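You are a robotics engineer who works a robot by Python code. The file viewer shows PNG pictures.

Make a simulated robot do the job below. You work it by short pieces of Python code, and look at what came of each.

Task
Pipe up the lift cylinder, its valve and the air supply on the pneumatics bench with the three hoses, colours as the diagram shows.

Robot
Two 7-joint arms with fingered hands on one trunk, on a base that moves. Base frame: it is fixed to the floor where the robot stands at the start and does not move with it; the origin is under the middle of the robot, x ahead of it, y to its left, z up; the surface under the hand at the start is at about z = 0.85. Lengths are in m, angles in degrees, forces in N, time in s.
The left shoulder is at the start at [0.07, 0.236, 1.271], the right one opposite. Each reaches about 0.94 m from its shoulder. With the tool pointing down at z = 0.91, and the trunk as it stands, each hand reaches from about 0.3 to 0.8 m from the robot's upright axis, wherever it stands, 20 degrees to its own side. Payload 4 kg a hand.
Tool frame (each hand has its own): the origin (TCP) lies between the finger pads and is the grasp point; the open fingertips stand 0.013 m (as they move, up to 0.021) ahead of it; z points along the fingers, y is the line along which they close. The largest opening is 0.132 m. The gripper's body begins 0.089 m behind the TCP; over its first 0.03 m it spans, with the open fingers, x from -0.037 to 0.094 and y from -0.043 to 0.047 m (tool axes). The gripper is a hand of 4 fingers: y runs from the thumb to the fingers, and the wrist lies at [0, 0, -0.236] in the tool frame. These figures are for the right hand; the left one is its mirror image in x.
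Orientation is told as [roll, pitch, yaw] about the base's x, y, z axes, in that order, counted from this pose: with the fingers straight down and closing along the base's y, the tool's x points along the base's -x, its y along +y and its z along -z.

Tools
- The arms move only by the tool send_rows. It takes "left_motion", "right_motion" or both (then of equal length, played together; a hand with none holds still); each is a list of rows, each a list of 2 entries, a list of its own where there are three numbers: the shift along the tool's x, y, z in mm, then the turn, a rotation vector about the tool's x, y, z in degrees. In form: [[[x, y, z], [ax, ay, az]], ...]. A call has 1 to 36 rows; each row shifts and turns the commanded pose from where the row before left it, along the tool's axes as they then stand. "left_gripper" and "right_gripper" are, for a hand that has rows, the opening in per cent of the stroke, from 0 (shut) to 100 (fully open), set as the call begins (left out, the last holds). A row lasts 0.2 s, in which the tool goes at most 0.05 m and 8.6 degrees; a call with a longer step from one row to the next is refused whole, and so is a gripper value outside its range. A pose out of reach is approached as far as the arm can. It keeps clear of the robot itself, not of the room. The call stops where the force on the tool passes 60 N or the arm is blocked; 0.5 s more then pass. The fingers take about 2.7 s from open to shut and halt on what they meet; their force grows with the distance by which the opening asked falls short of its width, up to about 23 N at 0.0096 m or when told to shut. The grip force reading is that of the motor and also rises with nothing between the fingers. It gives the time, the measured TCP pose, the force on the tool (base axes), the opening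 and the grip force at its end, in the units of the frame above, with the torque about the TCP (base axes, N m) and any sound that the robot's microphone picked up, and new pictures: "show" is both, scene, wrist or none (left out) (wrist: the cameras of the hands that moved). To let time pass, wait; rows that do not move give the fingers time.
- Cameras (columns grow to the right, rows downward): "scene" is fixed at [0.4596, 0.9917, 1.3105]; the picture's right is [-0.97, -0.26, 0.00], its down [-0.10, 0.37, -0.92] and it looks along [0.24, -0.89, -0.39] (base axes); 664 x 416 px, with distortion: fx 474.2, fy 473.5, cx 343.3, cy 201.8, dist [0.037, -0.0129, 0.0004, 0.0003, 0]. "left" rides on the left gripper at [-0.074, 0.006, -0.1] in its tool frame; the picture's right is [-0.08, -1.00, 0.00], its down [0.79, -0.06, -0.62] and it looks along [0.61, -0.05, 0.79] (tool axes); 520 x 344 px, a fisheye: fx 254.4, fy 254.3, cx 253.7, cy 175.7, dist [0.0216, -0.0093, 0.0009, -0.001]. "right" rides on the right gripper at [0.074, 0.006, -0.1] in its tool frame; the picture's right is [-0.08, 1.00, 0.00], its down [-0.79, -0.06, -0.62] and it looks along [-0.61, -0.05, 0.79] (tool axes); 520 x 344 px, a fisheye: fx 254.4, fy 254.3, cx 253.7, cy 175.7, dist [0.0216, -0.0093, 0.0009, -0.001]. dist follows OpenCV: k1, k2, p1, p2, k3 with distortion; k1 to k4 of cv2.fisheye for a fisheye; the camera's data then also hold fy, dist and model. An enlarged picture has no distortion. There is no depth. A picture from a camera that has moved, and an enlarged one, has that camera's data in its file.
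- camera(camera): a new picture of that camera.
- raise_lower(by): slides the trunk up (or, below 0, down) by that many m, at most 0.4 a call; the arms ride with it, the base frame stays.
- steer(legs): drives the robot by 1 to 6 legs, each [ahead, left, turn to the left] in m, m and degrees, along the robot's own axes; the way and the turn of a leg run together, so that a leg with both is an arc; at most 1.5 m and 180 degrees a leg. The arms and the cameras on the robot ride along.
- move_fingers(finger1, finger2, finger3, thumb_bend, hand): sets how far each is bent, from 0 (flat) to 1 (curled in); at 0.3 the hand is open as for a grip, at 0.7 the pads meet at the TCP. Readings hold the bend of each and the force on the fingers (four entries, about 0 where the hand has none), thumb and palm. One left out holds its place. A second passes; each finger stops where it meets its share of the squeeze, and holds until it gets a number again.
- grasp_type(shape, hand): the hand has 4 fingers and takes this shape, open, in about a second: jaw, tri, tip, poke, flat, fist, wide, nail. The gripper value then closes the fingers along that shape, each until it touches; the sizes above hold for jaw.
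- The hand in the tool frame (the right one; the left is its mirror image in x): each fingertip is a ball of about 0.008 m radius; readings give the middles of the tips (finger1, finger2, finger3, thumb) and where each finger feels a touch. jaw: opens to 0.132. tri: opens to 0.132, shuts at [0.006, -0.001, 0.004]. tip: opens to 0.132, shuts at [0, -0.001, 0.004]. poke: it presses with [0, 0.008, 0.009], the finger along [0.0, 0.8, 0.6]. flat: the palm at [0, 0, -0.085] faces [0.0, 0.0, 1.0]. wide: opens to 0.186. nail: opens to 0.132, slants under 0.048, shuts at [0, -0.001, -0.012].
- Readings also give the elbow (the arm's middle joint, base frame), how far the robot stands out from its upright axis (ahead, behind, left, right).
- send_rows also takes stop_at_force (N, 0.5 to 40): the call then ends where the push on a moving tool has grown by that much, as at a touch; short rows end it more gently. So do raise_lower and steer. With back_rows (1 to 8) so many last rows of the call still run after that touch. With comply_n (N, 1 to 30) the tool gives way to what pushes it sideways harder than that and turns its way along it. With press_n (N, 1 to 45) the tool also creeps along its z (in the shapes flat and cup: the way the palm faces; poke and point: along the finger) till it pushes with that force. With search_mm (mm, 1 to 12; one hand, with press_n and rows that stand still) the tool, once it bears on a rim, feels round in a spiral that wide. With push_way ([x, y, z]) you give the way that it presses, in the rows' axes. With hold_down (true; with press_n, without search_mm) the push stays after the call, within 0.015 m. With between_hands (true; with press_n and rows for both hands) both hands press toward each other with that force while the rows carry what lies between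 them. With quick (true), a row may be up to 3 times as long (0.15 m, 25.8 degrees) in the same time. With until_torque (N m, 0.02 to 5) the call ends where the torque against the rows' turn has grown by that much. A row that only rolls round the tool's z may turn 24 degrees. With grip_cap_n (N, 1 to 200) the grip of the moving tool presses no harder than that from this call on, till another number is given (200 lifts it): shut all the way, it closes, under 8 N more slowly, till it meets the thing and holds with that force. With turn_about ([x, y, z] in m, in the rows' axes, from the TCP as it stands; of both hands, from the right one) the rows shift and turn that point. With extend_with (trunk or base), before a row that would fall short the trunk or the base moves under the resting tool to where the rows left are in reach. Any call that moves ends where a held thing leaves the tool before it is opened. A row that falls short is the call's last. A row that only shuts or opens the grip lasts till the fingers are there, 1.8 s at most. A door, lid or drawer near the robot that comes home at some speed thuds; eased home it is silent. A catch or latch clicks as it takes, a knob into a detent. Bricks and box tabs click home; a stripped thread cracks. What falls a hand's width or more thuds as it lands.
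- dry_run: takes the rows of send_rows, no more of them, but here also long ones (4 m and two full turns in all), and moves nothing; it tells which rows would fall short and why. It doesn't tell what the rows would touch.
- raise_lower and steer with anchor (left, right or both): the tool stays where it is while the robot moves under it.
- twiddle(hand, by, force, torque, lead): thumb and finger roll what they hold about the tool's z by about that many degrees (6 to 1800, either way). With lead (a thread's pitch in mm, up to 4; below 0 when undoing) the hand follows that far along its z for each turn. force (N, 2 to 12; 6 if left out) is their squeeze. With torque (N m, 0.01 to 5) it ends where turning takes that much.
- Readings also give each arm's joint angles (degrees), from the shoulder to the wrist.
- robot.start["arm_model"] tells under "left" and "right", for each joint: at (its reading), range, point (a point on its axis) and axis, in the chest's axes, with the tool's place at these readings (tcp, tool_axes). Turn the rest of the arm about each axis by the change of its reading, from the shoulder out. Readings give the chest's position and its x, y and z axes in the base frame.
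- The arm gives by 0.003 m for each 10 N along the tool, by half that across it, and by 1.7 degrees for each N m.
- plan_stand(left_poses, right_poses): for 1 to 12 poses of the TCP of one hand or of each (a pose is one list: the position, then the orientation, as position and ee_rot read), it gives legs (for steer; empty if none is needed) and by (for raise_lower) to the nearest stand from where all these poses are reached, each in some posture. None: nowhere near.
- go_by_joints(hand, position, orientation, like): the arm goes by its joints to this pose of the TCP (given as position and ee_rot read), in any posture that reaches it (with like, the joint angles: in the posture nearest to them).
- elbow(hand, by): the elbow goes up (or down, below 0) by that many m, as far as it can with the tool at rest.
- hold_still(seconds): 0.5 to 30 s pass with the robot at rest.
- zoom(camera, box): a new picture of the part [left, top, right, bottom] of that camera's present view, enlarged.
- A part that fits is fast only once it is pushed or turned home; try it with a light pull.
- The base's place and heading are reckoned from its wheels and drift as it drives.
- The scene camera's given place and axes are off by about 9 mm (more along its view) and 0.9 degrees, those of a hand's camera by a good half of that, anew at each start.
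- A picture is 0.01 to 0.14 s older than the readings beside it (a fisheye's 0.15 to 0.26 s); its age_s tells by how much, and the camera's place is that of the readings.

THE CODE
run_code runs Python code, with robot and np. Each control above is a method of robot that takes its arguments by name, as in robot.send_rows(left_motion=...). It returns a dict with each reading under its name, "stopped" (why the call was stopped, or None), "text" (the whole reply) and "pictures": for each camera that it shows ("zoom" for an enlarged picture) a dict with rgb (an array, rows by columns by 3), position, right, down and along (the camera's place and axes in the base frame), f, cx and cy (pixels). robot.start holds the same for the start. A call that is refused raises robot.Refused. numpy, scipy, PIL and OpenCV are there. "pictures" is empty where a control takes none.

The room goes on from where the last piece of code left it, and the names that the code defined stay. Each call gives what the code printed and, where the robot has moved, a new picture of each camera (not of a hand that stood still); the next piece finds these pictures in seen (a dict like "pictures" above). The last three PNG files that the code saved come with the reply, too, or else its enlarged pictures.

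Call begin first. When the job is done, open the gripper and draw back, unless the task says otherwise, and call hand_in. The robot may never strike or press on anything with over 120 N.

Request:
begin()

```text
The code runs in /workdir/runs/start0.
clock: 0.0
left_position: [0.3827, 0.5182, 1.1677]
left_ee_rot: [-0.1, 0.1, 0.0]
left_contact_force: [0.1, 0.1, 0.6]
left_moment: [0.02, -0.01, -0.01]
left_width: 0.1318
left_gripper_force: 0.2
left_shape: jaw
left_bend: [0.3, 0.3, 0.3, 0.3]
left_finger forces: [0.0, 0.1, 0.1, 0.0, 0.1, 0.0]
left_fingertips: [[-0.0232, 0.0736, 0.0049], [0.0003, 0.0733, 0.0048], [0.0228, 0.0739, 0.0051], [-0.0005, -0.0757, 0.0042]]
left_joint angles: [4.3, 134.8, -7.9, 108.9, -70.6, 41.1, -158.8]
left_elbow: [0.0828, 0.4843, 1.5157]
right_position: [0.439, -0.2045, 1.1838]
right_ee_rot: [0.0, 0.0, 0.0]
right_contact_force: [-0.9, 0.7, -0.2]
right_moment: [0.01, -0.02, 0.03]
right_width: 0.1319
right_gripper_force: 0.1
right_shape: jaw
right_bend: [0.3, 0.3, 0.3, 0.3]
right_finger forces: [0.1, 0.0, 0.0, 0.1, 0.1, 0.0]
right_fingertips: [[0.0232, 0.0741, 0.0051], [-0.0004, 0.0747, 0.0056], [-0.0232, 0.0744, 0.0051], [0.0002, -0.0748, 0.0039]]
right_joint angles: [142.0, 40.2, -114.1, 117.0, -83.7, 39.2, 70.6]
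right_elbow: [0.2563, -0.4376, 1.4875]
trunk travel left (down, up): [-0.75, 0.19]
robot x, y, heading: [-0.0037, 0.0036, 0.3]
stands out: [0.491, 0.288, 0.601, 0.514]
chest position: [0.0029, -0.0003, 1.2711]
chest axes: [[1.0, 0.0, -0.0025], [0.0, 1.0, -0.0008], [0.0025, 0.0008, 1.0]]
at 0 s; pictures: scene, right, left
```

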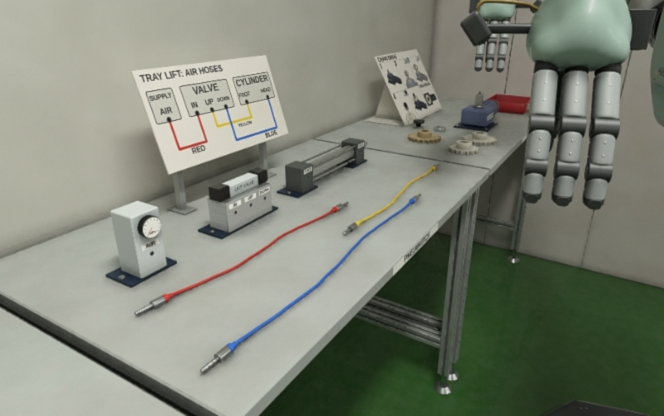

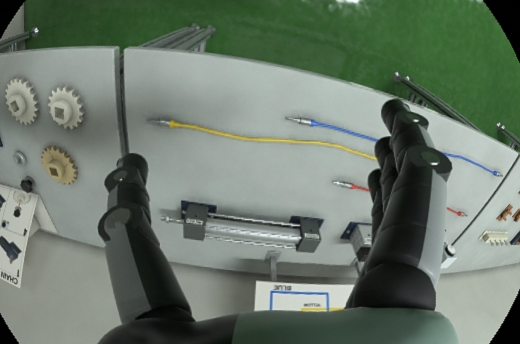

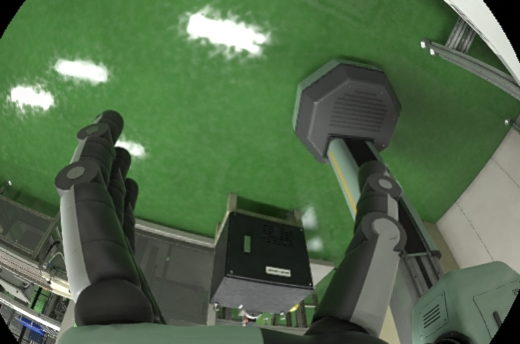

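```python
import os, json
print(robot.start.keys())
for k,v in robot.start['pictures'].items():
    print(k,{a:(b if a!='rgb' else b.shape) for a,b in v.items()})
print(robot.start['arm_model'])
r=robot.zoom(camera='scene',box=[120,45,300,185])
r=robot.zoom(camera='scene',box=[90,155,290,295])
r=robot.zoom(camera='scene',box=[260,120,450,250])
print(r['text'])
print(os.listdir('.'))
```

```text
dict_keys(['stopped', 'text', 'clock', 'left_position', 'left_ee_rot', 'left_contact_force', 'left_moment', 'left_width', 'left_gripper_force', 'left_shape', 'left_bend', 'left_finger forces', 'left_fingertips', 'left_joint angles', 'left_elbow', 'right_position', 'right_ee_rot', 'right_contact_force', 'right_moment', 'right_width', 'right_gripper_force', 'right_shape', 'right_bend', 'right_finger forces', 'right_fingertips', 'right_joint angles', 'right_elbow', 'trunk travel left (down, up)', 'robot x, y, heading', 'stands out', 'chest position', 'chest axes', 'pictures', 'arm_model'])
scene {'position': array([0.4596, 0.9917, 1.3105]), 'right': array([-0.9665, -0.2566,  0.    ]), 'down': array([-0.0994,  0.3743, -0.922 ]), 'along': array([ 0.2366, -0.8911, -0.3873]), 'f': 474.2, 'cx': 343.3, 'cy': 201.8, 'fy': 473.5, 'dist': array([ 0.037 , -0.0129,  0.0004,  0.0003,  0.    ]), 'model': 'radial', 'age_s': 0.015, 'rgb': (416, 664, 3)}
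right {'position': array([ 0.3661, -0.1988,  1.2859]), 'right': array([ 7.880e-02,  9.969e-01, -8.000e-04]), 'down': array([ 0.7856, -0.0617,  0.6157]), 'along': array([ 0.6137, -0.0492, -0.7879]), 'f': 254.4, 'cx': 253.7, 'cy': 175.7, 'fy': 254.3, 'dist': array([ 0.0216, -0.0093,  0.0009, -0.001 ]), 'model': 'fisheye', 'age_s': 0.18, 'rgb': (344, 520, 3)}
left {'position': array([0.4564, 0.5226, 1.2681]), 'right': array([ 7.820e-02, -9.969e-01,  4.000e-04]), 'down': array([-0.7832, -0.0612,  0.6188]), 'along': array([-0.6168, -0.0487, -0.7856]), 'f': 254.4, 'cx': 253.7, 'cy': 175.7, 'fy': 254.3, 'dist': array([ 0.0216, -0.0093,  0.0009, -0.001 ]), 'model': 'fisheye', 'age_s': 0.23, 'rgb': (344, 520, 3)}
{'left': {'at': [4.27, 134.85, -7.86, 108.85, -70.58, 41.13, -158.78], 'range': [[-66.0, 170.0], [-23.0, 147.0], [-147.0, 147.0], [2.0, 144.0], [-84.0, 84.0], [-115.0, 115.0], [-172.0, 172.0]], 'point': [[0.0669, 0.1612, 0.0006], [0.0669, 0.2345, 0.0006], [0.0612, 0.3083, 0.074], [0.0793, 0.4836, 0.2444], [0.3565, 0.4671, 0.196], [0.3754, 0.5152, 0.137], [0.3757, 0.5153, 0.082]], 'axis': [[0.0, -1.0, -0.0008], [0.997, -0.0001, 0.0769], [0.0542, -0.7084, -0.7037], [-0.0824, 0.6992, -0.7102], [-0.2702, -0.7016, -0.6594], [-0.9321, 0.3622, -0.0034], [-0.0039, -0.0008, 1.0]], 'slides': [False, False, False, False, False, False, False], 'tcp': [0.3764, 0.5154, -0.0993], 'tool_axes': [[-1.0, 0.0003, -0.0039], [0.0003, 1.0, 0.0008], [0.0039, 0.0008, -1.0]]}, 'right': {'at': [142.0, 40.17, -114.13, 117.02, -83.68, 39.18, 70.61], 'range': [[-66.0, 170.0], [-23.0, 147.0], [-147.0, 147.0], [2.0, 144.0], [-84.0, 84.0], [-115.0, 115.0], [-172.0, 172.0]], 'point': [[0.0669, -0.1633, 0.0003], [0.0669, -0.2365, 0.0003], [0.1157, -0.3038, 0.0631], [0.2512, -0.4389, 0.2164], [0.3851, -0.1908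, 0.2131], [0.4321, -0.2072, 0.1524], [0.4324, -0.2072, 0.0974]], 'axis': [[0.0, -1.0, -0.0008], [0.7895, 0.0005, -0.6137], [0.469, -0.6455, 0.6028], [-0.5587, 0.3117, 0.7685], [0.7285, -0.2583, 0.6344], [0.3324, 0.9431, 0.0022], [0.0041, 0.0009, -1.0]], 'slides': [False, False, False, False, False, False, False], 'tcp': [0.4331, -0.207, -0.0839], 'tool_axes': [[-1.0, 0.0004, -0.0041], [0.0004, 1.0, 0.0009], [0.0041, 0.0009, -1.0]]}}
3.19 times; it has an f, cx and cy of its own
['now.json', '.link', '.new', '.mark', '.shown', 'printed.txt', 'pics']
at 0 s; pictures: 002_zoom.png, 003_zoom.png, 004_zoom.png
```

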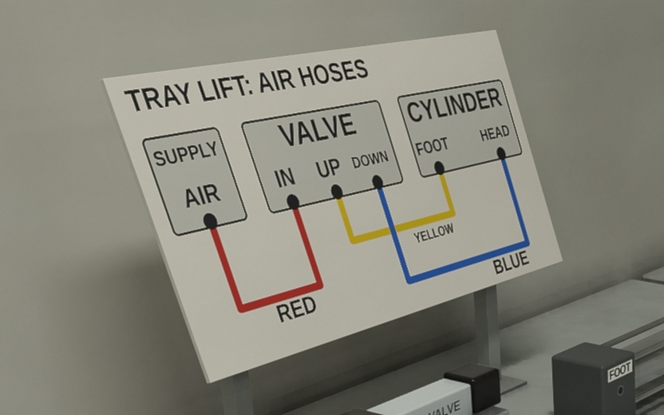

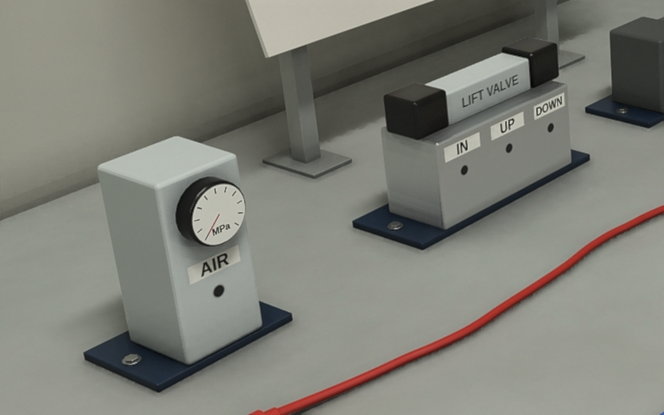

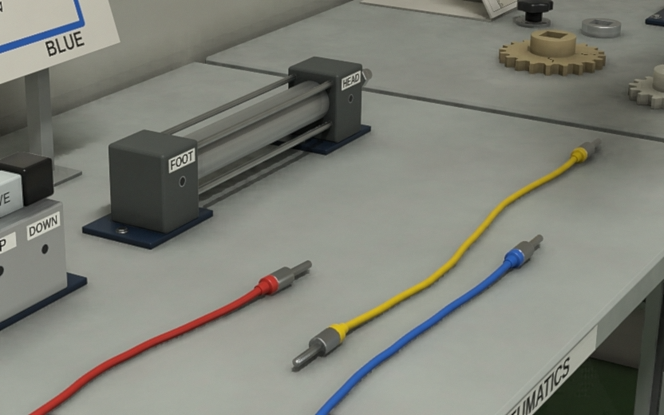

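```python
import cv2
from scipy.spatial.transform import Rotation as Rot
from PIL import Image
np.set_printoptions(precision=4,suppress=True,linewidth=150)
def ray(p,u,v):
    pt=np.array([[[u,v]]],float)
    K=np.array([[p['f'],0,p['cx']],[0,p.get('fy',p['f']),p['cy']],[0,0,1]])
    m=p.get('model',None)
    if m=='fisheye':
        n=cv2.fisheye.undistortPoints(pt,K,np.array(p['dist'],float).reshape(4,1))[0,0]
    elif m=='radial':
        n=cv2.undistortPoints(pt,K,np.array(p['dist'],float))[0,0]
    else:
        n=np.array([(u-p['cx'])/p['f'],(v-p['cy'])/p.get('fy',p['f'])])
    d=n[0]*np.array(p['right'])+n[1]*np.array(p['down'])+np.array(p['along'])
    return np.array(p['position']),d/np.linalg.norm(d)
def onz(p,u,v,z):
    o,d=ray(p,u,v); return o+d*(z-o[2])/d[2]
def proj(p,X):
    X=np.array(X,float).reshape(-1,3)-np.array(p['position'])
    c=np.stack([X@np.array(p['right']),X@np.array(p['down']),X@np.array(p['along'])],1)
    K=np.array([[p['f'],0,p['cx']],[0,p.get('fy',p['f']),p['cy']],[0,0,1]])
    m=p.get('model',None)
    if m=='fisheye':
        return cv2.fisheye.projectPoints(c.reshape(-1,1,3),np.zeros(3),np.zeros(3),K,np.array(p['dist'],float).reshape(4,1))[0].reshape(-1,2)
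    d=np.array(p['dist'],float) if m=='radial' else np.zeros(5)
    return cv2.projectPoints(c.reshape(-1,1,3),np.zeros(3),np.zeros(3),K,d)[0].reshape(-1,2)
def tri(rays):
    A=np.zeros((3,3));b=np.zeros(3)
    for o,d in rays:
        M=np.eye(3)-np.outer(d,d);A+=M;b+=M@o
    X=np.linalg.solve(A,b)
    return X,[float(np.linalg.norm(np.cross(X-o,d))) for o,d in rays]
S0=robot.start['pictures']['scene'];R0=robot.start['pictures']['right']
for n,(u,v) in dict(red1=(150,306),red2=(340,207),blue1=(215,361),blue2=(415,199),y1=(349,229),y2=(433,169),edge1=(250,416),edge2=(486,180),air=(150,278),valve=(240,228),foot=(300,195),head=(358,163)).items():
    print(n,onz(S0,u,v,0.855))
for n,(u,v) in dict(red1=(463,213),red2=(342,184),blue1=(498,174),blue2=(302,121),y2=(163,123),edge=(125,47)).items():
    print(n,onz(R0,u,v,0.855))
z1=robot.zoom(camera='scene',box=[180,325,290,385])['pictures']['zoom']
print({a:(b if a!='rgb' else b.shape) for a,b in z1.items()})
z2=robot.zoom(camera='right',box=[270,95,390,195])['pictures']['zoom']
z3=robot.zoom(camera='right',box=[150,180,390,300])['pictures']['zoom']
```

```text
red1 [0.9286 0.4458 0.855 ]
red2 [ 0.7372 -0.0229  0.855 ]
blue1 [0.7631 0.535  0.855 ]
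blue2 [ 0.5684 -0.1202  0.855 ]
y1 [0.6865 0.0888 0.855 ]
y2 [ 0.5454 -0.3676  0.855 ]
edge1 [0.6761 0.6088 0.855 ]
edge2 [ 0.3953 -0.3092  0.855 ]
air [0.9812 0.3721 0.855 ]
valve [0.9183 0.1449 0.855 ]
foot [ 0.8569 -0.0714  0.855 ]
head [ 0.7734 -0.3667  0.855 ]
red1 [0.9103 0.4468 0.855 ]
red2 [ 0.7417 -0.0256  0.855 ]
blue1 [0.7542 0.5289 0.855 ]
blue2 [ 0.5786 -0.1248  0.855 ]
y2 [ 0.5585 -0.3909  0.855 ]
edge [ 0.399  -0.4277  0.855 ]
{'position': array([0.4596, 0.9917, 1.3105]), 'right': array([-0.9665, -0.2566,  0.    ]), 'down': array([-0.0994,  0.3743, -0.922 ]), 'along': array([ 0.2366, -0.8911, -0.3873]), 'f': 2881.1, 'cx': 986.2, 'cy': -718.8, 'age_s': 0.015, 'rgb': (415, 664, 3)}
at 0 s; pictures: 005_zoom.png, 006_zoom.png, 007_zoom.png
```

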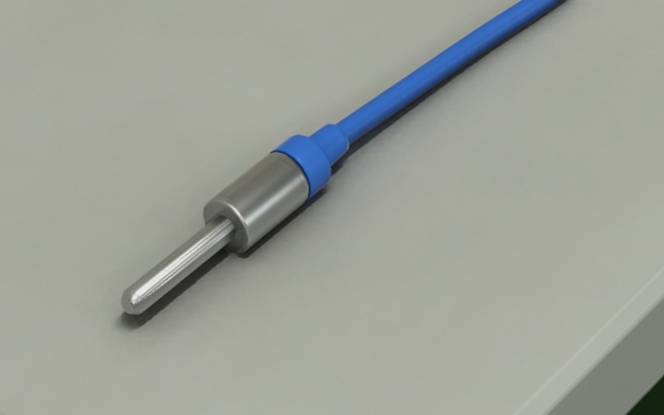

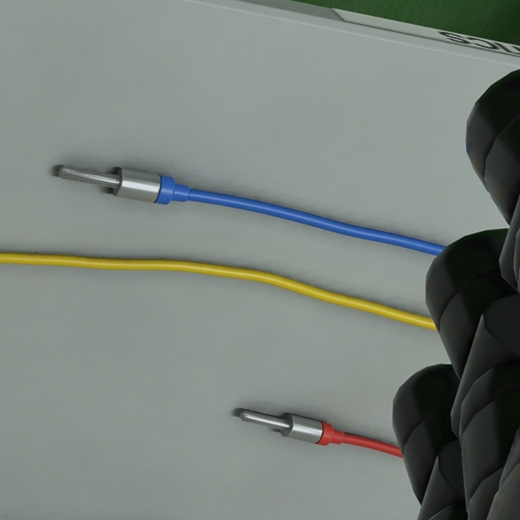

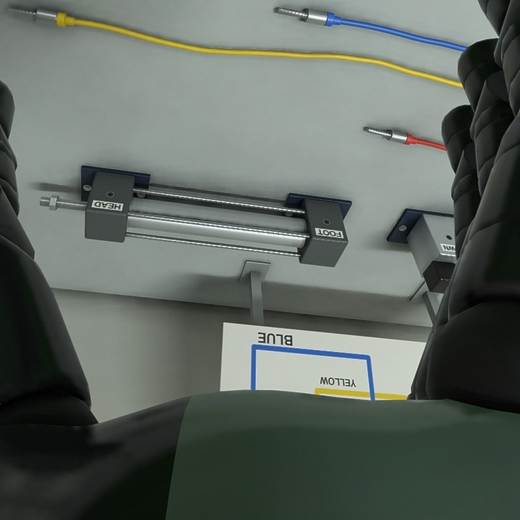

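```python
import time
RZ=np.diag([-1.,1,-1])
ST=dict(robot.start)
def upd(r):
    for k,v in r.items():
        if k not in('pictures',): ST[k]=v
    return r
def Rof(e): return Rot.from_euler('xyz',e,degrees=True).as_matrix()@RZ
def eof(R): return Rot.from_matrix(R@RZ.T).as_euler('xyz',degrees=True)
def pose(h): return np.array(ST[h+'_position'],float),Rof(ST[h+'_ee_rot'])
def mkrows(p0,R0,p1,R1,step=0.04,astep=7,n=None):
    rv=Rot.from_matrix(R0.T@R1).as_rotvec()
    if n is None: n=max(1,int(np.ceil(np.linalg.norm(p1-p0)/step)),int(np.ceil(np.degrees(np.linalg.norm(rv))/astep)))
    rows=[];R=R0.copy();dR=Rot.from_rotvec(rv/n).as_matrix()
    for i in range(n):
        rows.append([list(map(float,R.T@(p1-p0)/n*1000)),list(map(float,np.degrees(rv/n)))]);R=R@dR
    return rows
def rep(h,r=None):
    r=r or ST
    print(h,'p',np.array(r[h+'_position']),'e',r[h+'_ee_rot'],'F',r[h+'_contact_force'],'M',r[h+'_moment'],'w',r[h+'_width'],'g',r[h+'_gripper_force'],'ff',r[h+'_finger forces'],'stop',r.get('stopped'))
def move(h,p=None,R=None,step=0.04,astep=7,grip=None,quiet=False,**kw):
    p0,R0=pose(h)
    p=p0 if p is None else np.array(p,float); R=R0 if R is None else R
    rows=mkrows(p0,R0,p,R,step,astep)
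    for i in range(0,len(rows),36):
        a={h+'_motion':rows[i:i+36]}
        if grip is not None: a[h+'_gripper']=grip
        r=upd(robot.send_rows(**a,**kw))
        if r['stopped']: break
    if not quiet: rep(h)
    return r
Z=[[0,0,0],[0,0,0]]
def grip(h,g,n=1,**kw):
    return upd(robot.send_rows(**{h+'_motion':[Z]*n,h+'_gripper':g},**kw))
for sh in ['tri','tip','nail']:
    r=upd(robot.grasp_type(shape=sh,hand='right'))
    print(sh,r['right_fingertips'],r['right_bend'])
    r=grip('right',11,n=8,show='wrist')
    print(sh,r['right_width'],r['right_fingertips'],r['right_bend'])
    Image.fromarray(robot.camera(camera='right')['pictures']['right']['rgb']).save(f'sh_{sh}.png')
print(r['text'])
```

```text
tri [[0.0232, 0.0741, 0.0051], [-0.0004, 0.0747, 0.0056], [-0.0239, 0.1, -0.0106], [0.0002, -0.0758, 0.0044]] [0.3, 0.3, 0.04, 0.28]
tri 0.0147 [[0.0238, 0.0149, 0.0045], [0.0005, 0.0151, 0.0053], [-0.023, 0.1036, -0.0123], [-0.0001, -0.017, 0.0033]] [0.65, 0.65, 0.0, 0.66]
tip [[0.0229, 0.0993, -0.0085], [0.0, 0.0727, 0.0062], [-0.023, 0.1036, -0.0123], [0.0004, -0.0698, 0.005]] [0.06, 0.31, 0.0, 0.33]
tip 0.0157 [[0.0228, 0.1028, -0.0123], [0.0007, 0.0152, 0.0052], [-0.023, 0.1031, -0.0133], [-0.001, -0.0173, 0.0041]] [0.01, 0.66, 0.01, 0.65]
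nail [[0.0228, 0.1028, -0.0123], [-0.0001, 0.0734, 0.0061], [-0.023, 0.1031, -0.0133], [0.0, -0.0708, 0.006]] [0.01, 0.31, 0.01, 0.32]
nail 0.0144 [[0.0228, 0.1028, -0.0123], [0.0002, 0.0149, -0.0115], [-0.0227, 0.101, -0.0119], [-0.0002, -0.0171, -0.0121]] [0.01, 0.71, 0.02, 0.55]
clock: 16.4
left_position: [0.3827, 0.5184, 1.1677]
left_ee_rot: [-0.2, 0.1, 0.0]
left_contact_force: [0.3, -0.5, 0.5]
left_mean force: [0.07, -0.1, 0.03]
left_moment: [-0.03, 0.0, -0.03]
left_width: 0.1318
left_gripper_force: 0.0
left_shape: jaw
left_bend: [0.3, 0.3, 0.3, 0.3]
left_finger forces: [0.1, 0.1, 0.0, 0.0, 0.0, 0.1]
left_fingertips: [[-0.0232, 0.0736, 0.0049], [0.0003, 0.0733, 0.0048], [0.0228, 0.0739, 0.0051], [-0.0005, -0.0757, 0.0042]]
left_joint angles: [4.2, 134.9, -7.9, 108.8, -70.6, 41.2, -158.9]
left_elbow: [0.0828, 0.4843, 1.5157]
right_position: [0.4369, -0.2058, 1.1848]
right_ee_rot: [-0.1, 0.1, 0.0]
right_contact_force: [-0.1, 0.8, -0.2]
right_mean force: [-0.02, -0.01, -0.08]
right_moment: [0.0, -0.02, 0.0]
right_width: 0.0144
right_gripper_force: 0.0
right_shape: nail
right_bend: [0.01, 0.71, 0.02, 0.55]
right_finger forces: [0.0, 0.0, 0.0, 0.0, 0.0, 0.1]
right_fingertips: [[0.0228, 0.1028, -0.0123], [0.0002, 0.0149, -0.0115], [-0.0227, 0.101, -0.0119], [-0.0002, -0.0171, -0.0121]]
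right_joint angles: [142.1, 40.3, -114.0, 117.2, -83.9, 39.3, 70.6]
right_elbow: [0.2541, -0.4382, 1.4852]
right joints allow a turn about the tool's z of: [100.0, -250.0]
trunk travel left (down, up): [-0.75, 0.19]
robot x, y, heading: [-0.0037, 0.0036, 0.3]
stands out: [0.49, 0.288, 0.601, 0.514]
chest position: [0.0029, -0.0003, 1.2711]
chest axes: [[1.0, 0.0, -0.0025], [0.0, 1.0, -0.0008], [0.0025, 0.0008, 1.0]]
at 16 s; pictures: scene, right, sh_tri.png, sh_tip.png, sh_nail.png
```

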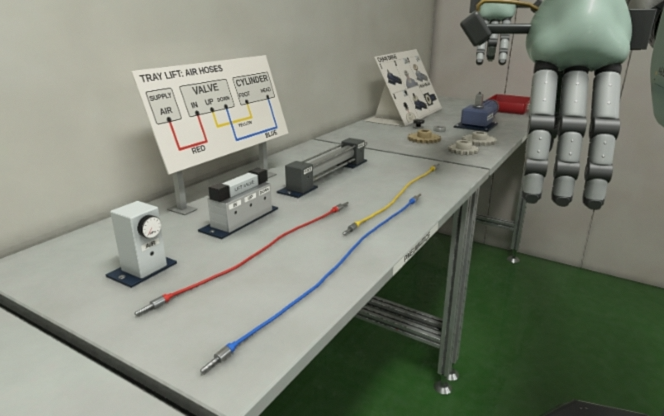

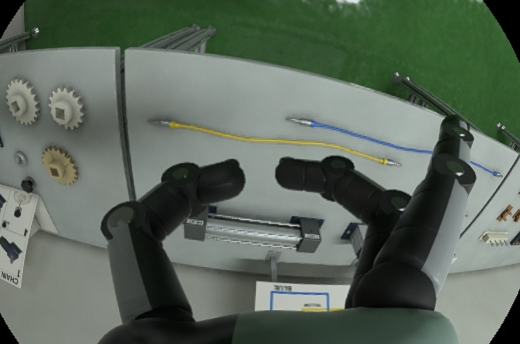

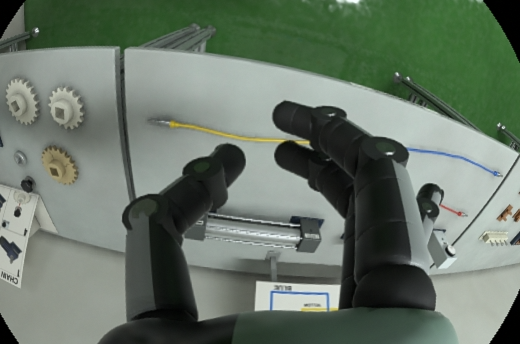

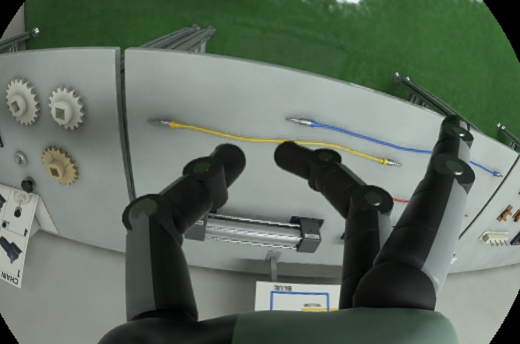

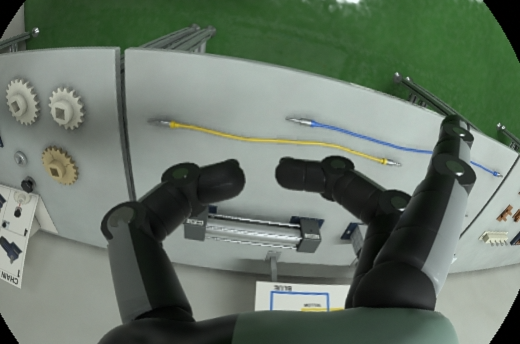

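```python
r=upd(robot.grasp_type(shape='tip',hand='right'))
r=upd(robot.grasp_type(shape='tip',hand='left'))
r=upd(robot.send_rows(left_motion=[[[0,0,0],[0,0,-15]]]*12))
rep('left');print(r['left_joint angles'])
r=move('left',[0.43,0.25,1.18],Rof([0,0,180]))
print(r['left_joint angles'])
r=upd(robot.steer(legs=[[0,0,-16.8],[0.09,0.26,0]]))
print(r['text'])
```

```text
left p [0.38   0.5148 1.1696] e [0.3, 0.0, 179.9] F [1.0, -0.2, -0.1] M [0.03, 0.03, -0.02] w 0.1319 g 0.1 ff [0.0, 0.0, 0.1, 0.1, 0.0, 0.1] stop None
[4.7, 133.5, -6.6, 108.7, -72.9, 40.6, 20.4]
left p [0.4309 0.254  1.1772] e [0.1, -0.2, 179.8] F [-0.5, -0.4, 0.2] M [0.0, 0.04, -0.01] w 0.1319 g 0.2 ff [0.0, 0.0, 0.0, 0.0, 0.0, 0.0] stop None
[-21.1, 140.8, 41.6, 121.0, -68.5, 43.0, 67.6]
clock: 27.9
left_position: [0.6476, 0.3454, 1.1782]
left_ee_rot: [-0.2, -0.2, 163.7]
left_contact_force: [-0.1, -0.3, -0.1]
left_moment: [-0.03, -0.02, 0.02]
left_width: 0.1319
left_gripper_force: 0.0
left_shape: tip
left_bend: [0.0, 0.3, 0.0, 0.3]
left_finger forces: [0.0, 0.0, 0.1, 0.0, 0.1, 0.0]
left_fingertips: [[-0.0232, 0.1027, -0.012], [0.0003, 0.0733, 0.0048], [0.0229, 0.1031, -0.0118], [-0.0005, -0.0757, 0.0042]]
left_joint angles: [-21.1, 141.0, 41.6, 121.0, -68.6, 43.0, 68.0]
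left_elbow: [0.4726, 0.5876, 1.5244]
right_position: [0.5206, -0.0976, 1.1857]
right_ee_rot: [-0.1, 0.1, -16.7]
right_contact_force: [-1.7, -0.6, 0.1]
right_moment: [0.01, -0.01, 0.0]
right_width: 0.1312
right_gripper_force: 0.1
right_shape: tip
right_bend: [0.01, 0.3, 0.02, 0.3]
right_finger forces: [0.1, 0.1, 0.0, 0.0, 0.1, 0.1]
right_fingertips: [[0.0228, 0.1028, -0.0123], [0.0001, 0.0739, 0.0054], [-0.0227, 0.101, -0.0119], [0.0002, -0.076, 0.004]]
right_joint angles: [142.1, 40.4, -114.0, 117.4, -83.8, 39.2, 70.8]
right_elbow: [0.2791, -0.2677, 1.4885]
trunk travel left (down, up): [-0.751, 0.189]
robot x, y, heading: [0.1586, 0.2214, -16.3]
stands out: [0.49, 0.288, 0.52, 0.515]
chest position: [0.1637, 0.2236, 1.271]
chest axes: [[0.9586, -0.2847, -0.003], [0.2847, 0.9586, -0.0004], [0.003, -0.0005, 1.0]]
at 28 s; pictures: scene, right, left
```

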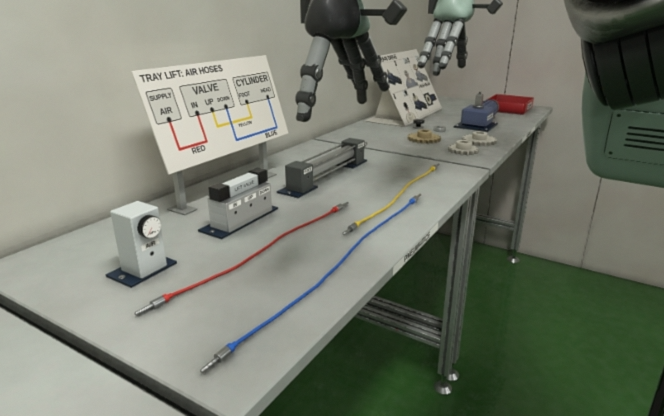

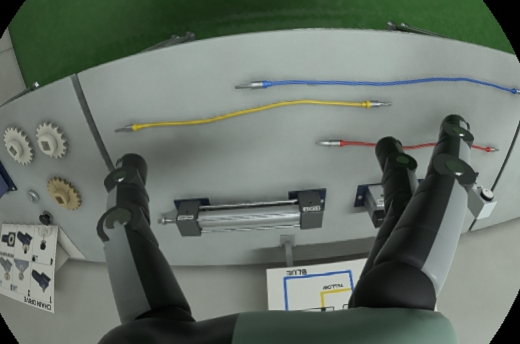

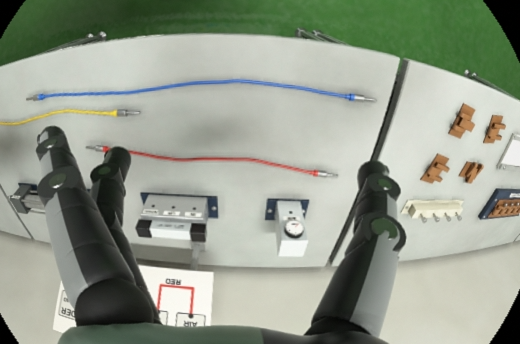

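```python
BY=-16.5
RB=Rot.from_euler('z',BY,degrees=True).as_matrix()
def W(n,s,z): return RB@np.array([n,s,z],float)
def Bc(p): return RB.T@np.array(p,float)
def ori(h,face,tilt,roll=0):
    R=RB@Rot.from_euler('z',face,degrees=True).as_matrix()@Rot.from_euler('x',roll,degrees=True).as_matrix()@Rot.from_euler('y',-tilt,degrees=True).as_matrix()
    if h=='left': R=R@Rot.from_euler('z',180,degrees=True).as_matrix()
    return R@RZ
print(Bc(ST['left_position']),Bc(ST['right_position']),Bc(ST['chest position']))
L1=seen['left'];R1=seen['right']
for n,(u,v) in dict(redL=(321,173),redR=(100,149),blueL=(359,97),blueR=(36,97),yL=(125,113),e1=(130,40),e2=(400,57)).items(): print(n,Bc(onz(L1,u,v,0.857)))
for n,(u,v) in dict(redR=(334,143),blueR=(256,85),yL=(375,104),yR=(130,128),e1=(78,73),e2=(400,31)).items(): print(n,Bc(onz(R1,u,v,0.857)))
def dry(h,p,R):
    p0,R0=pose(h)
    rows=mkrows(p0,R0,np.array(p),R,n=8)
    r=robot.dry_run(**{h+'_motion':rows});return r['text']
for h,a in [('right',((0.8,0.15,0.9),0,30)),('right',((0.8,0.42,0.9),0,30)),('right',((0.8,-0.13,0.9),0,30)),('left',((0.8,0.64,0.9),0,30)),('left',((0.8,0.2,0.9),0,30)),
  ('left',((0.75,0.68,0.86),90,30)),('left',((0.72,0.19,0.86),-90,30)),('right',((0.72,0.19,0.86),-90,30)),('right',((0.63,0.28,0.86),90,30)),('right',((0.63,-0.2,0.86),-90,30)),('right',((0.75,0.68,0.86),90,30)),('left',((0.58,0.72,0.86),90,30))]:
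    print(h,a,dry(h,W(*a[0]),ori(h,a[1],a[2])))
```

```text
[0.5228 0.5151 1.1782] [0.5269 0.0543 1.1857] [0.0935 0.2609 1.271 ]
redL [0.7582 0.6776 0.857 ]
redR [0.729  0.1968 0.857 ]
blueL [0.5813 0.7115 0.857 ]
blueR [0.5977 0.0487 0.857 ]
yL [0.6438 0.2776 0.857 ]
e1 [0.5049 0.3055 0.857 ]
e2 [0.4906 0.7726 0.857 ]
redR [0.7187 0.199  0.857 ]
blueR [0.5921 0.0518 0.857 ]
yL [0.6348 0.2751 0.857 ]
yR [ 0.6488 -0.2066  0.857 ]
e1 [ 0.5121 -0.2868  0.857 ]
e2 [0.4916 0.3098 0.857 ]
right ((0.8, 0.15, 0.9), 0, 30) every row is in reach
right fingertips at the last pose, as now bent (base frame): [[0.816, 0.024, 0.898], [0.835, -0.012, 0.895], [0.854, 0.01, 0.921], [0.792, -0.156, 0.896]]
right ((0.8, 0.42, 0.9), 0, 30) every row is in reach
right fingertips at the last pose, as now bent (base frame): [[0.892, 0.283, 0.899], [0.911, 0.247, 0.895], [0.93, 0.27, 0.921], [0.868, 0.103, 0.896]]
right ((0.8, -0.13, 0.9), 0, 30) every row is in reach
right fingertips at the last pose, as now bent (base frame): [[0.737, -0.245, 0.898], [0.756, -0.281, 0.895], [0.775, -0.258, 0.92], [0.713, -0.425, 0.895]]
left ((0.8, 0.64, 0.9), 0, 30) every row is in reach
left fingertips at the last pose, as now bent (base frame): [[0.894, 0.295, 0.899], [0.93, 0.315, 0.896], [0.933, 0.284, 0.922], [0.972, 0.459, 0.897]]
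left ((0.8, 0.2, 0.9), 0, 30) left hand would fall short: row 3, 4, 5, 6, 7, 8 (row 3: joint 1, 2, 5 at its end (1 is at the shoulder); short by 0.012 m and 1.0 degrees; another posture of the arm reaches the last pose; with extend_with the robot looks for a place from which the rows are in reach)
left fingertips at the last pose, as now bent (base frame): [[0.77, -0.127, 0.898], [0.805, -0.107, 0.895], [0.808, -0.138, 0.922], [0.847, 0.037, 0.896]]
left ((0.75, 0.68, 0.86), 90, 30) left hand would fall short: row 6, 7, 8 (row 6: joint 1, 2 at its end (1 is at the shoulder); short by 0.023 m and 5.0 degrees; another posture of the arm reaches the last pose; with extend_with the robot looks for a place from which the rows are in reach)
left fingertips at the last pose, as now bent (base frame): [[1.003, 0.385, 0.859], [0.983, 0.42, 0.856], [1.014, 0.423, 0.882], [0.839, 0.462, 0.857]]
left ((0.72, 0.19, 0.86), -90, 30) left hand would fall short: row 5, 6, 7, 8 (row 5: joint 1, 2 at its end (1 is at the shoulder); short by 0.043 m and 8.0 degrees; another posture of the arm reaches the last pose; with extend_with the robot looks for a place from which the rows are in reach)
left fingertips at the last pose, as now bent (base frame): [[0.653, 0.032, 0.858], [0.672, -0.004, 0.855], [0.641, -0.007, 0.881], [0.816, -0.046, 0.856]]
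right ((0.72, 0.19, 0.86), -90, 30) right hand would fall short: row 8 (row 8: joint 2, 3 at its end (1 is at the shoulder); short by 0.022 m and 5.0 degrees; another posture of the arm reaches the last pose; with extend_with the robot looks for a place from which the rows are in reach)
right fingertips at the last pose, as now bent (base frame): [[0.852, -0.025, 0.858], [0.816, -0.045, 0.855], [0.839, -0.064, 0.881], [0.673, -0.002, 0.856]]
right ((0.63, 0.28, 0.86), 90, 30) every row is in reach
right fingertips at the last pose, as now bent (base frame): [[0.579, 0.094, 0.858], [0.615, 0.113, 0.855], [0.592, 0.133, 0.88], [0.758, 0.071, 0.856]]
right ((0.63, -0.2, 0.86), -90, 30) every row is in reach
right fingertips at the last pose, as now bent (base frame): [[0.656, -0.374, 0.858], [0.62, -0.394, 0.855], [0.643, -0.413, 0.88], [0.476, -0.351, 0.856]]
right ((0.75, 0.68, 0.86), 90, 30) right hand would fall short: row 7, 8 (row 7: joint 2 at its end (1 is at the shoulder); short by 0.092 m and 12.0 degrees; no clear posture reaches the last pose from here; it does with the base 0.141 m ahead and 0.141 to the left; with extend_with the robot looks for a place from which the rows are in reach)
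right fingertips at the last pose, as now bent (base frame): [[0.807, 0.444, 0.859], [0.842, 0.464, 0.855], [0.82, 0.483, 0.881], [0.986, 0.421, 0.856]]
left ((0.58, 0.72, 0.86), 90, 30) left hand would fall short: row 8 (row 8: joint 1, 2 at its end (1 is at the shoulder); short by 0.006 m and 2.0 degrees; another posture of the arm reaches the last pose; with extend_with the robot looks for a place from which the rows are in reach)
left fingertips at the last pose, as now bent (base frame): [[0.851, 0.471, 0.859], [0.832, 0.507, 0.856], [0.863, 0.51, 0.882], [0.688, 0.549, 0.856]]
at 28 s; pictures: scene
```

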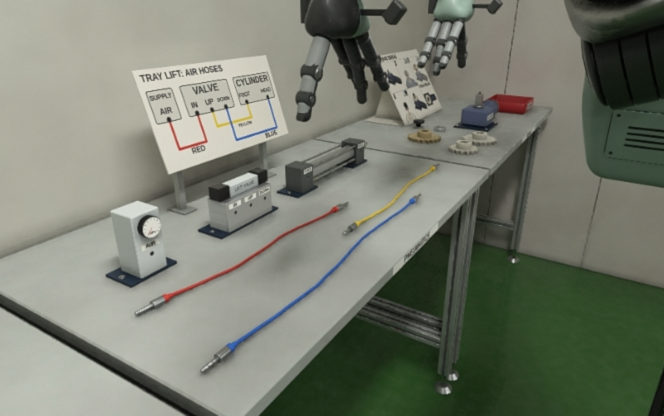

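```python
from scipy.optimize import least_squares
AM=robot.start['arm_model']
def chest():
    return np.array(ST['chest position']),np.array(ST['chest axes']).T
print(chest()[1])
def fk(h,q,ch=None,pts=False):
    m=AM[h];R=np.eye(3);t=np.zeros(3);P=[]
    for i in range(7):
        a=np.array(m['axis'][i]);a=a/np.linalg.norm(a);c=np.array(m['point'][i])
        P.append(R@c+t)
        Ri=Rot.from_rotvec(a*np.radians(q[i]-m['at'][i])).as_matrix()
        t=t+R@(c-Ri@c);R=R@Ri
    p=R@np.array(m['tcp'])+t;Rt=R@np.array(m['tool_axes']).T
    c,C=ch or chest()
    if pts: return [C@x+c for x in P]
    return C@p+c,C@Rt
for h in['left','right']:
    p,R=fk(h,ST[h+'_joint angles']);print(p,eof(R),pose(h)[0],ST[h+'_ee_rot'])
def ik(h,p,R,q0,ch=None,w=0.003):
    rg=np.array(AM[h]['range']);mid=rg.mean(1);hw=(rg[:,1]-rg[:,0])/2
    def f(q):
        pp,RR=fk(h,q,ch)
        return np.r_[(pp-p)*10,Rot.from_matrix(RR@R.T).as_rotvec()*2,w*10*((q-mid)/hw)**3]
    s=least_squares(f,np.clip(q0,rg[:,0]+1,rg[:,1]-1),bounds=(rg[:,0],rg[:,1]),max_nfev=60)
    return s.x,np.linalg.norm(s.fun[:6]),np.min(np.minimum(s.x-rg[:,0],rg[:,1]-s.x))
```

```text
[[ 0.9586  0.2847  0.003 ]
 [-0.2847  0.9586 -0.0005]
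 [-0.003  -0.0004  1.    ]]
[0.6429 0.3446 1.179 ] [ -0.2888  -0.0042 163.6991] [0.6476 0.3454 1.1782] [-0.2, -0.2, 163.7]
[ 0.5178 -0.0983  1.1859] [ -0.021   -0.0788 -16.6009] [ 0.5206 -0.0976  1.1857] [-0.1, 0.1, -16.7]
at 28 s; pictures: none, as the robot has not moved
```

```python
rng=np.random.default_rng(0)
def sols(h,p,R,N=14,ch=None):
    rg=np.array(AM[h]['range']);out=[]
    for i in range(N):
        q,e,m=ik(h,p,R,rng.uniform(rg[:,0],rg[:,1]),ch)
        if e<0.02 and not any(np.abs(q-o[0]).max()<8 for o in out): out.append((q,e,m))
    return sorted(out,key=lambda o:-o[2])
t0=time.time()
for h,a in [('left',((0.8,0.64,0.9),0,30)),('left',((0.8,0.42,0.9),0,30)),('left',((0.75,0.68,0.86),90,30)),('left',((0.72,0.19,0.86),-90,30)),('left',((0.58,0.72,0.86),90,30)),
   ('right',((0.8,0.40,0.9),0,30)),('right',((0.8,-0.12,0.9),0,30)),('right',((0.63,0.28,0.86),90,30)),('right',((0.63,-0.2,0.86),-90,30)),('right',((0.59,0.05,0.86),-90,30))]:
    print(h,a)
    for q,e,m in sols(h,W(*a[0]),ori(h,a[1],a[2]),N=10)[:3]:
        print('   ',np.round(q),round(e,3),round(m),'elbow',Bc(fk(h,q,pts=True)[3]))
print(time.time()-t0)
```

```text
left ((0.8, 0.64, 0.9), 0, 30)
    [ 33.   7.  24.  80. -47. -83. -68.] 0.0 30 elbow [0.3716 0.5503 0.9991]
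    [ 71.  53. -77.  78. -56. -21.  15.] 0.001 28 elbow [0.3846 0.7531 1.2004]
    [-66. 145.  21.  84. -17.   1.  53.] 0.001 0 elbow [0.4391 0.684  1.3631]
left ((0.8, 0.42, 0.9), 0, 30)
    [ 32.   4.  -8.  84. -43. -84. -40.] 0.0 27 elbow [0.3707 0.5132 0.9935]
    [ 83.  30. -96.  81. -59. -27.  45.] 0.0 25 elbow [0.474  0.6423 1.2291]
left ((0.75, 0.68, 0.86), 90, 30)
    [  40.   21.  -24.   65.    5. -102.    1.] 0.0 13 elbow [0.3945 0.6091 1.039 ]
    [  40.   20.  -18.   65.  -13. -102.   15.] 0.0 13 elbow [0.3956 0.6068 1.039 ]
    [  86.   19. -120.   42.  -79.   -6.  116.] 0.001 5 elbow [0.4955 0.5854 1.2344]
left ((0.72, 0.19, 0.86), -90, 30)
    [ 80.   9. -98.  57. -53.  16. -39.] 0.0 31 elbow [0.5022 0.5199 1.2054]
left ((0.58, 0.72, 0.86), 90, 30)
    [ 101.   45. -133.   98.  -77.  -15.  143.] 0.001 7 elbow [0.4223 0.724  1.3001]
right ((0.8, 0.4, 0.9), 0, 30)
    [ 60. -16. -49.  43. -40. -70.  -2.] 0.001 7 elbow [0.4534 0.1413 1.1227]
right ((0.8, -0.12, 0.9), 0, 30)
    [ 75.  53. -83.  78. -54. -19.  17.] 0.0 30 elbow [ 0.3871 -0.2341  1.213 ]
    [100. -13. 127.  80.  46. -12. 112.] 0.0 10 elbow [0.502  0.0784 1.3149]
    [-66. 145.  21.  84. -17.   1.  53.] 0.001 0 elbow [ 0.4388 -0.1643  1.3628]
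right ((0.63, 0.28, 0.86), 90, 30)
    [ 77.  27. -96.  89. -52.   4. -31.] 0.0 32 elbow [ 0.4752 -0.1053  1.1962]
    [  22.  -16.  -15.   88.   58. -113.  146.] 0.001 2 elbow [0.3132 0.13   0.976 ]
right ((0.63, -0.2, 0.86), -90, 30)
    [  98.   40. -130.   85.  -77.  -12.  137.] 0.001 7 elbow [ 0.4421 -0.1802  1.29  ]
    [  18.   29.  -11.   95.    1. -110.    1.] 0.001 5 elbow [ 0.2828 -0.1379  0.9877]
    [  49.  -23.   49.   84.   83.  -18. -131.] 0.001 0 elbow [0.4237 0.1381 1.0729]
right ((0.59, 0.05, 0.86), -90, 30)
17.66232204437256
at 28 s; pictures: none, as the robot has not moved
```

```python
p=W(0.62,0.52,1.12);R=ori('left',0,20)
q,e,m=ik('left',p,R,[90,50,-90,100,-55,0,40]);print(q,e,m)
r=upd(robot.go_by_joints(hand='left',position=list(p),orientation=list(eof(R)),like=list(q)))
rep('left');print(r['left_joint angles'])
r=move('right',W(0.64,0.08,1.02),ori('right',0,20));print(r['right_joint angles'])
r=move('left',W(0.66,0.52,1.02),ori('left',0,20));print(r['left_joint angles'])
```

```text
[ 136.1332   50.2782 -121.1695  120.6892  -72.6561    8.7711   67.2914] 0.0003565484242700299 11.343926506288767
left p [0.7419 0.3229 1.1209] e [0.4, 19.9, 163.6] F [-0.1, -0.3, -0.6] M [-0.02, 0.03, 0.01] w 0.1319 g 0.1 ff [0.0, 0.0, 0.0, 0.0, 0.0, 0.1] stop None
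[133.7, 51.6, -117.2, 121.1, -75.2, 8.2, 67.2]
right p [ 0.6387 -0.1002  1.0217] e [-0.2, -20.2, -16.4] F [-0.3, 0.5, -0.1] M [-0.02, -0.04, -0.03] w 0.1312 g 0.1 ff [0.0, 0.0, 0.1, 0.1, 0.1, 0.0] stop None
[122.1, 35.9, -122.4, 118.5, -63.2, -3.3, 79.0]
left p [0.7831 0.3115 1.0176] e [-0.4, 19.9, 163.3] F [-0.6, 0.2, -0.4] M [-0.01, 0.01, -0.01] w 0.1319 g 0.0 ff [0.0, 0.1, 0.0, 0.0, 0.1, 0.0] stop None
[120.6, 48.2, -122.4, 114.4, -65.0, -3.6, 63.4]
at 38 s; pictures: scene, right, left
```

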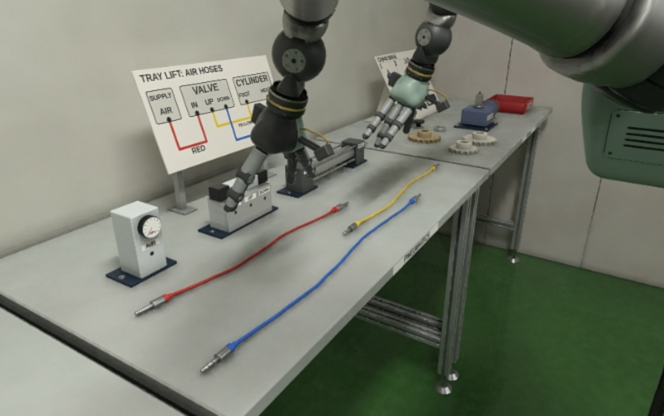

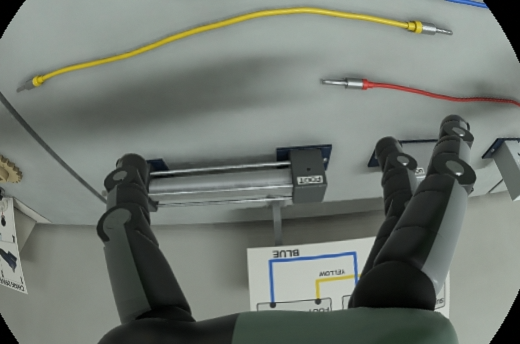

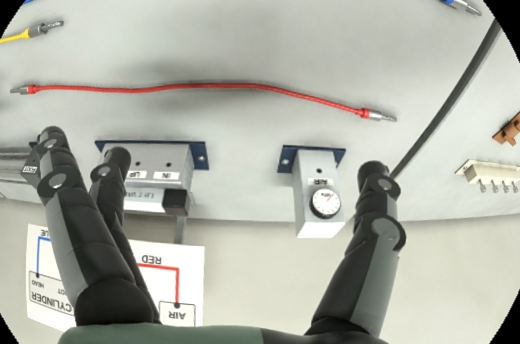

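```python
def zoom(cam,box):
    return robot.zoom(camera=cam,box=[int(round(b)) for b in box])['pictures']['zoom']
SA=zoom('scene',[90,155,290,295]);SB=zoom('scene',[260,120,450,250])
srays=dict(AIR=ray(SA,219,291),IN=ray(SA,464,170),UP=ray(SA,509,148),DOWN=ray(SA,550,127),FOOT=ray(SB,182,181),HEAD=ray(SB,350,98))
L=seen['left'];Rr=seen['right']
for k,uv in dict(AIR=(317,171),IN=(168,163),UP=(138,163)).items():
    X,e=tri([srays[k],ray(L,*uv)]);print(k,Bc(X),e)
X,e=tri([srays['FOOT'],ray(Rr,308,168)]);print(Bc(X),e)
za=zoom('left',[90,120,230,230]);zb=zoom('left',[260,130,370,240]);zc=zoom('right',[260,130,360,210])
print({a:(b if a!='rgb' else b.shape) for a,b in za.items()}); print({a:(b if a!='rgb' else b.shape) for a,b in L.items()})
```

```text
AIR [0.8426 0.6186 0.8961] [0.001360616144558478, 0.0013606161445586615]
IN [0.8329 0.4161 0.9022] [0.002034899291052163, 0.0020348992910520862]
UP [0.8268 0.3757 0.907 ] [0.003292500922059737, 0.003292500922060008]
[0.8331 0.1505 0.8997] [0.0008332079847238108, 0.0008332079847235043]
{'position': array([0.6828, 0.3339, 1.0875]), 'right': array([ 0.2148,  0.9764, -0.0196]), 'down': array([ 0.5201, -0.0974,  0.8485]), 'along': array([ 0.8266, -0.1925, -0.5287]), 'f': 784.2, 'cx': 593.2, 'cy': 262.4, 'age_s': 0.222, 'rgb': (520, 520, 3)}
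{'position': array([0.6828, 0.3339, 1.0875]), 'right': array([ 0.2148,  0.9764, -0.0196]), 'down': array([ 0.5201, -0.0974,  0.8485]), 'along': array([ 0.8266, -0.1925, -0.5287]), 'f': 254.4, 'cx': 253.7, 'cy': 175.7, 'fy': 254.3, 'dist': array([ 0.0216, -0.0093,  0.0009, -0.001 ]), 'model': 'fisheye', 'age_s': 0.222, 'rgb': (344, 520, 3)}
at 38 s; pictures: 043_zoom.png, 044_zoom.png, 045_zoom.png
```

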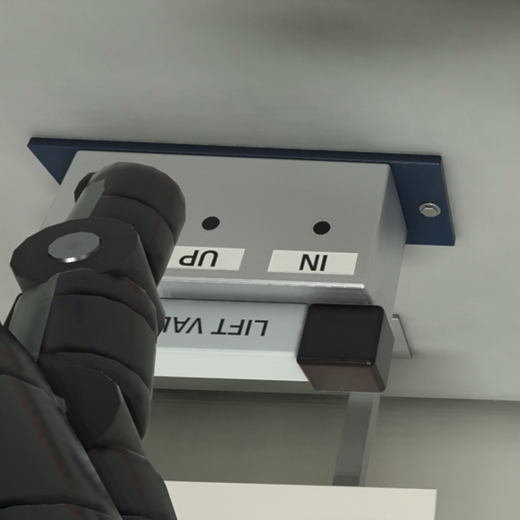

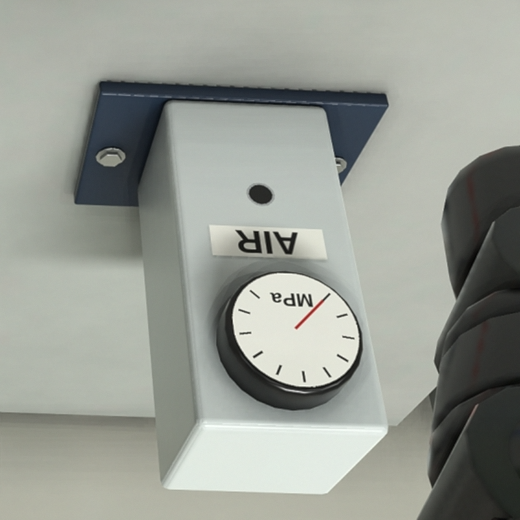

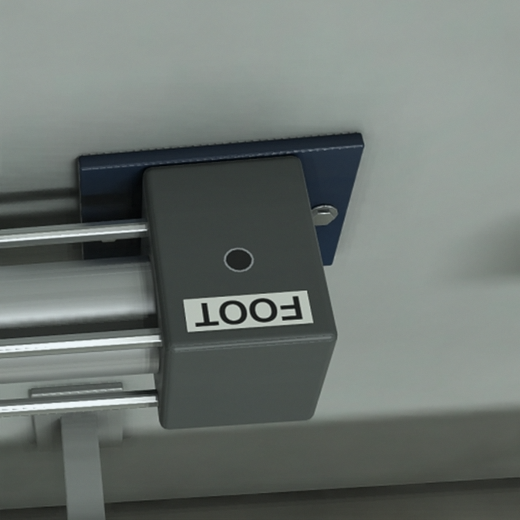

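```python
PORT=dict(AIR=W(0.842,0.619,0.897),IN=W(0.833,0.416,0.90),UP=W(0.833,0.378,0.90),DOWN=W(0.833,0.340,0.90),FOOT=W(0.833,0.15,0.90),HEAD=W(0.83,-0.15,0.90))
def zoomat(cam,X,half=25,pic=None):
    pic=pic or robot.camera(camera=cam)['pictures'][cam]
    u,v=proj(pic,X)[0];H,Wd=pic['rgb'].shape[:2]
    if not(half<u<Wd-half and half<v<H-half): return None
    if np.dot(np.array(X)-pic['position'],pic['along'])<0: return None
    return zoom(cam,[u-half,v-half,u+half,v+half])
VIEWS=[]
def grab(h,names,half=30):
    pic=robot.camera(camera=h)['pictures'][h]
    zs={k:zoomat(h,PORT[k],half,pic) for k in names}
    VIEWS.append(dict(h=h,pose=pose(h),pic=pic,zs={k:z for k,z in zs.items() if z is not None}))
def sheet(ims,name,cols=4,sz=260,labels=None):
    rows=(len(ims)+cols-1)//cols;out=np.zeros((rows*sz,cols*sz,3),np.uint8)
    for i,im in enumerate(ims):
        t=cv2.resize(np.ascontiguousarray(im),(sz,sz),interpolation=cv2.INTER_AREA)
        if labels: cv2.putText(t,str(labels[i]),(3,14),0,0.45,(255,255,0),1)
        out[i//cols*sz:(i//cols+1)*sz,i%cols*sz:(i%cols+1)*sz]=t
    Image.fromarray(out).save(name)
for (n,s,z,f,t,ro) in [(0.72,0.60,0.96,0,30,0),(0.74,0.58,0.96,25,20,0),(0.74,0.66,0.97,-25,20,0),(0.74,0.62,1.0,0,0,0),(0.72,0.50,0.97,0,25,15),(0.74,0.45,0.96,-30,25,0),(0.74,0.38,0.95,0,30,0),(0.74,0.38,0.98,0,5,0),(0.73,0.35,0.96,20,30,-15)]:
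    if s<0.46 and Bc(ST['right_position'])[1]>0.0: move('right',W(0.62,-0.08,1.02),ori('right',0,20))
    r=move('left',W(n,s,z),ori('left',f,t,ro));upd(robot.hold_still(seconds=0.5))
    grab('left',['AIR','IN','UP','DOWN'])
ims=[];lb=[]
for i,v in enumerate(VIEWS):
    for k,z in v['zs'].items(): ims.append(z['rgb']);lb.append(f'{i} {k}')
sheet(ims,'a.png',cols=7,sz=170,labels=lb)
```

```text
left p [0.8587 0.3701 0.9646] e [0.1, 30.1, 163.6] F [0.1, -0.3, 1.3] M [-0.01, 0.03, -0.03] w 0.1319 g 0.2 ff [0.0, 0.2, 0.1, 0.0, 0.0, 0.1] stop None
left p [0.8752 0.3452 0.9566] e [-0.2, 20.1, -171.6] F [1.0, 0.6, -0.2] M [-0.01, -0.02, 0.02] w 0.1319 g 0.0 ff [0.0, 0.1, 0.0, 0.1, 0.0, 0.1] stop None
left p [0.897  0.4232 0.9709] e [0.1, 20.0, 138.6] F [0.2, -0.1, -0.7] M [-0.03, 0.01, -0.01] w 0.1319 g 0.0 ff [0.0, 0.0, 0.1, 0.0, 0.0, 0.0] stop None
left p [0.8858 0.3844 0.9993] e [-0.1, -0.1, 163.6] F [-0.1, -0.6, -0.7] M [-0.01, -0.01, 0.02] w 0.1319 g 0.1 ff [0.1, 0.1, 0.0, 0.1, 0.0, 0.0] stop None
left p [0.8301 0.2743 0.9713] e [-16.3, 24.1, 156.3] F [0.2, 0.3, 0.4] M [0.02, -0.04, 0.02] w 0.1319 g 0.0 ff [0.0, 0.1, 0.0, 0.1, 0.0, 0.0] stop None
right p [ 0.5727 -0.2548  1.0207] e [0.1, -19.8, -16.5] F [0.9, 0.2, 0.3] M [-0.03, 0.03, 0.01] w 0.1312 g 0.0 ff [0.0, 0.0, 0.0, 0.0, 0.0, 0.1] stop None
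left p [0.8394 0.2209 0.959 ] e [-0.4, 24.9, 133.7] F [0.7, -0.7, -0.2] M [0.02, -0.02, 0.0] w 0.1319 g 0.1 ff [0.0, 0.0, 0.0, 0.0, 0.1, 0.0] stop None
left p [0.8173 0.1558 0.951 ] e [0.3, 30.0, 163.4] F [0.3, -0.7, 0.0] M [-0.03, 0.02, -0.02] w 0.1319 g 0.1 ff [0.1, 0.0, 0.0, 0.1, 0.1, 0.0] stop None
left p [0.8174 0.1541 0.9805] e [0.0, 5.2, 163.3] F [-0.2, 0.1, 0.1] M [-0.02, -0.04, 0.03] w 0.1319 g 0.1 ff [0.0, 0.1, 0.0, 0.0, 0.0, 0.1] stop None
left p [0.8018 0.13   0.9594] e [17.0, 28.5, -167.9] F [0.1, -0.1, -0.2] M [-0.01, 0.01, -0.03] w 0.1319 g 0.2 ff [0.1, 0.1, 0.1, 0.0, 0.1, 0.0] stop None
at 59 s; pictures: scene, right, left, a.png
```

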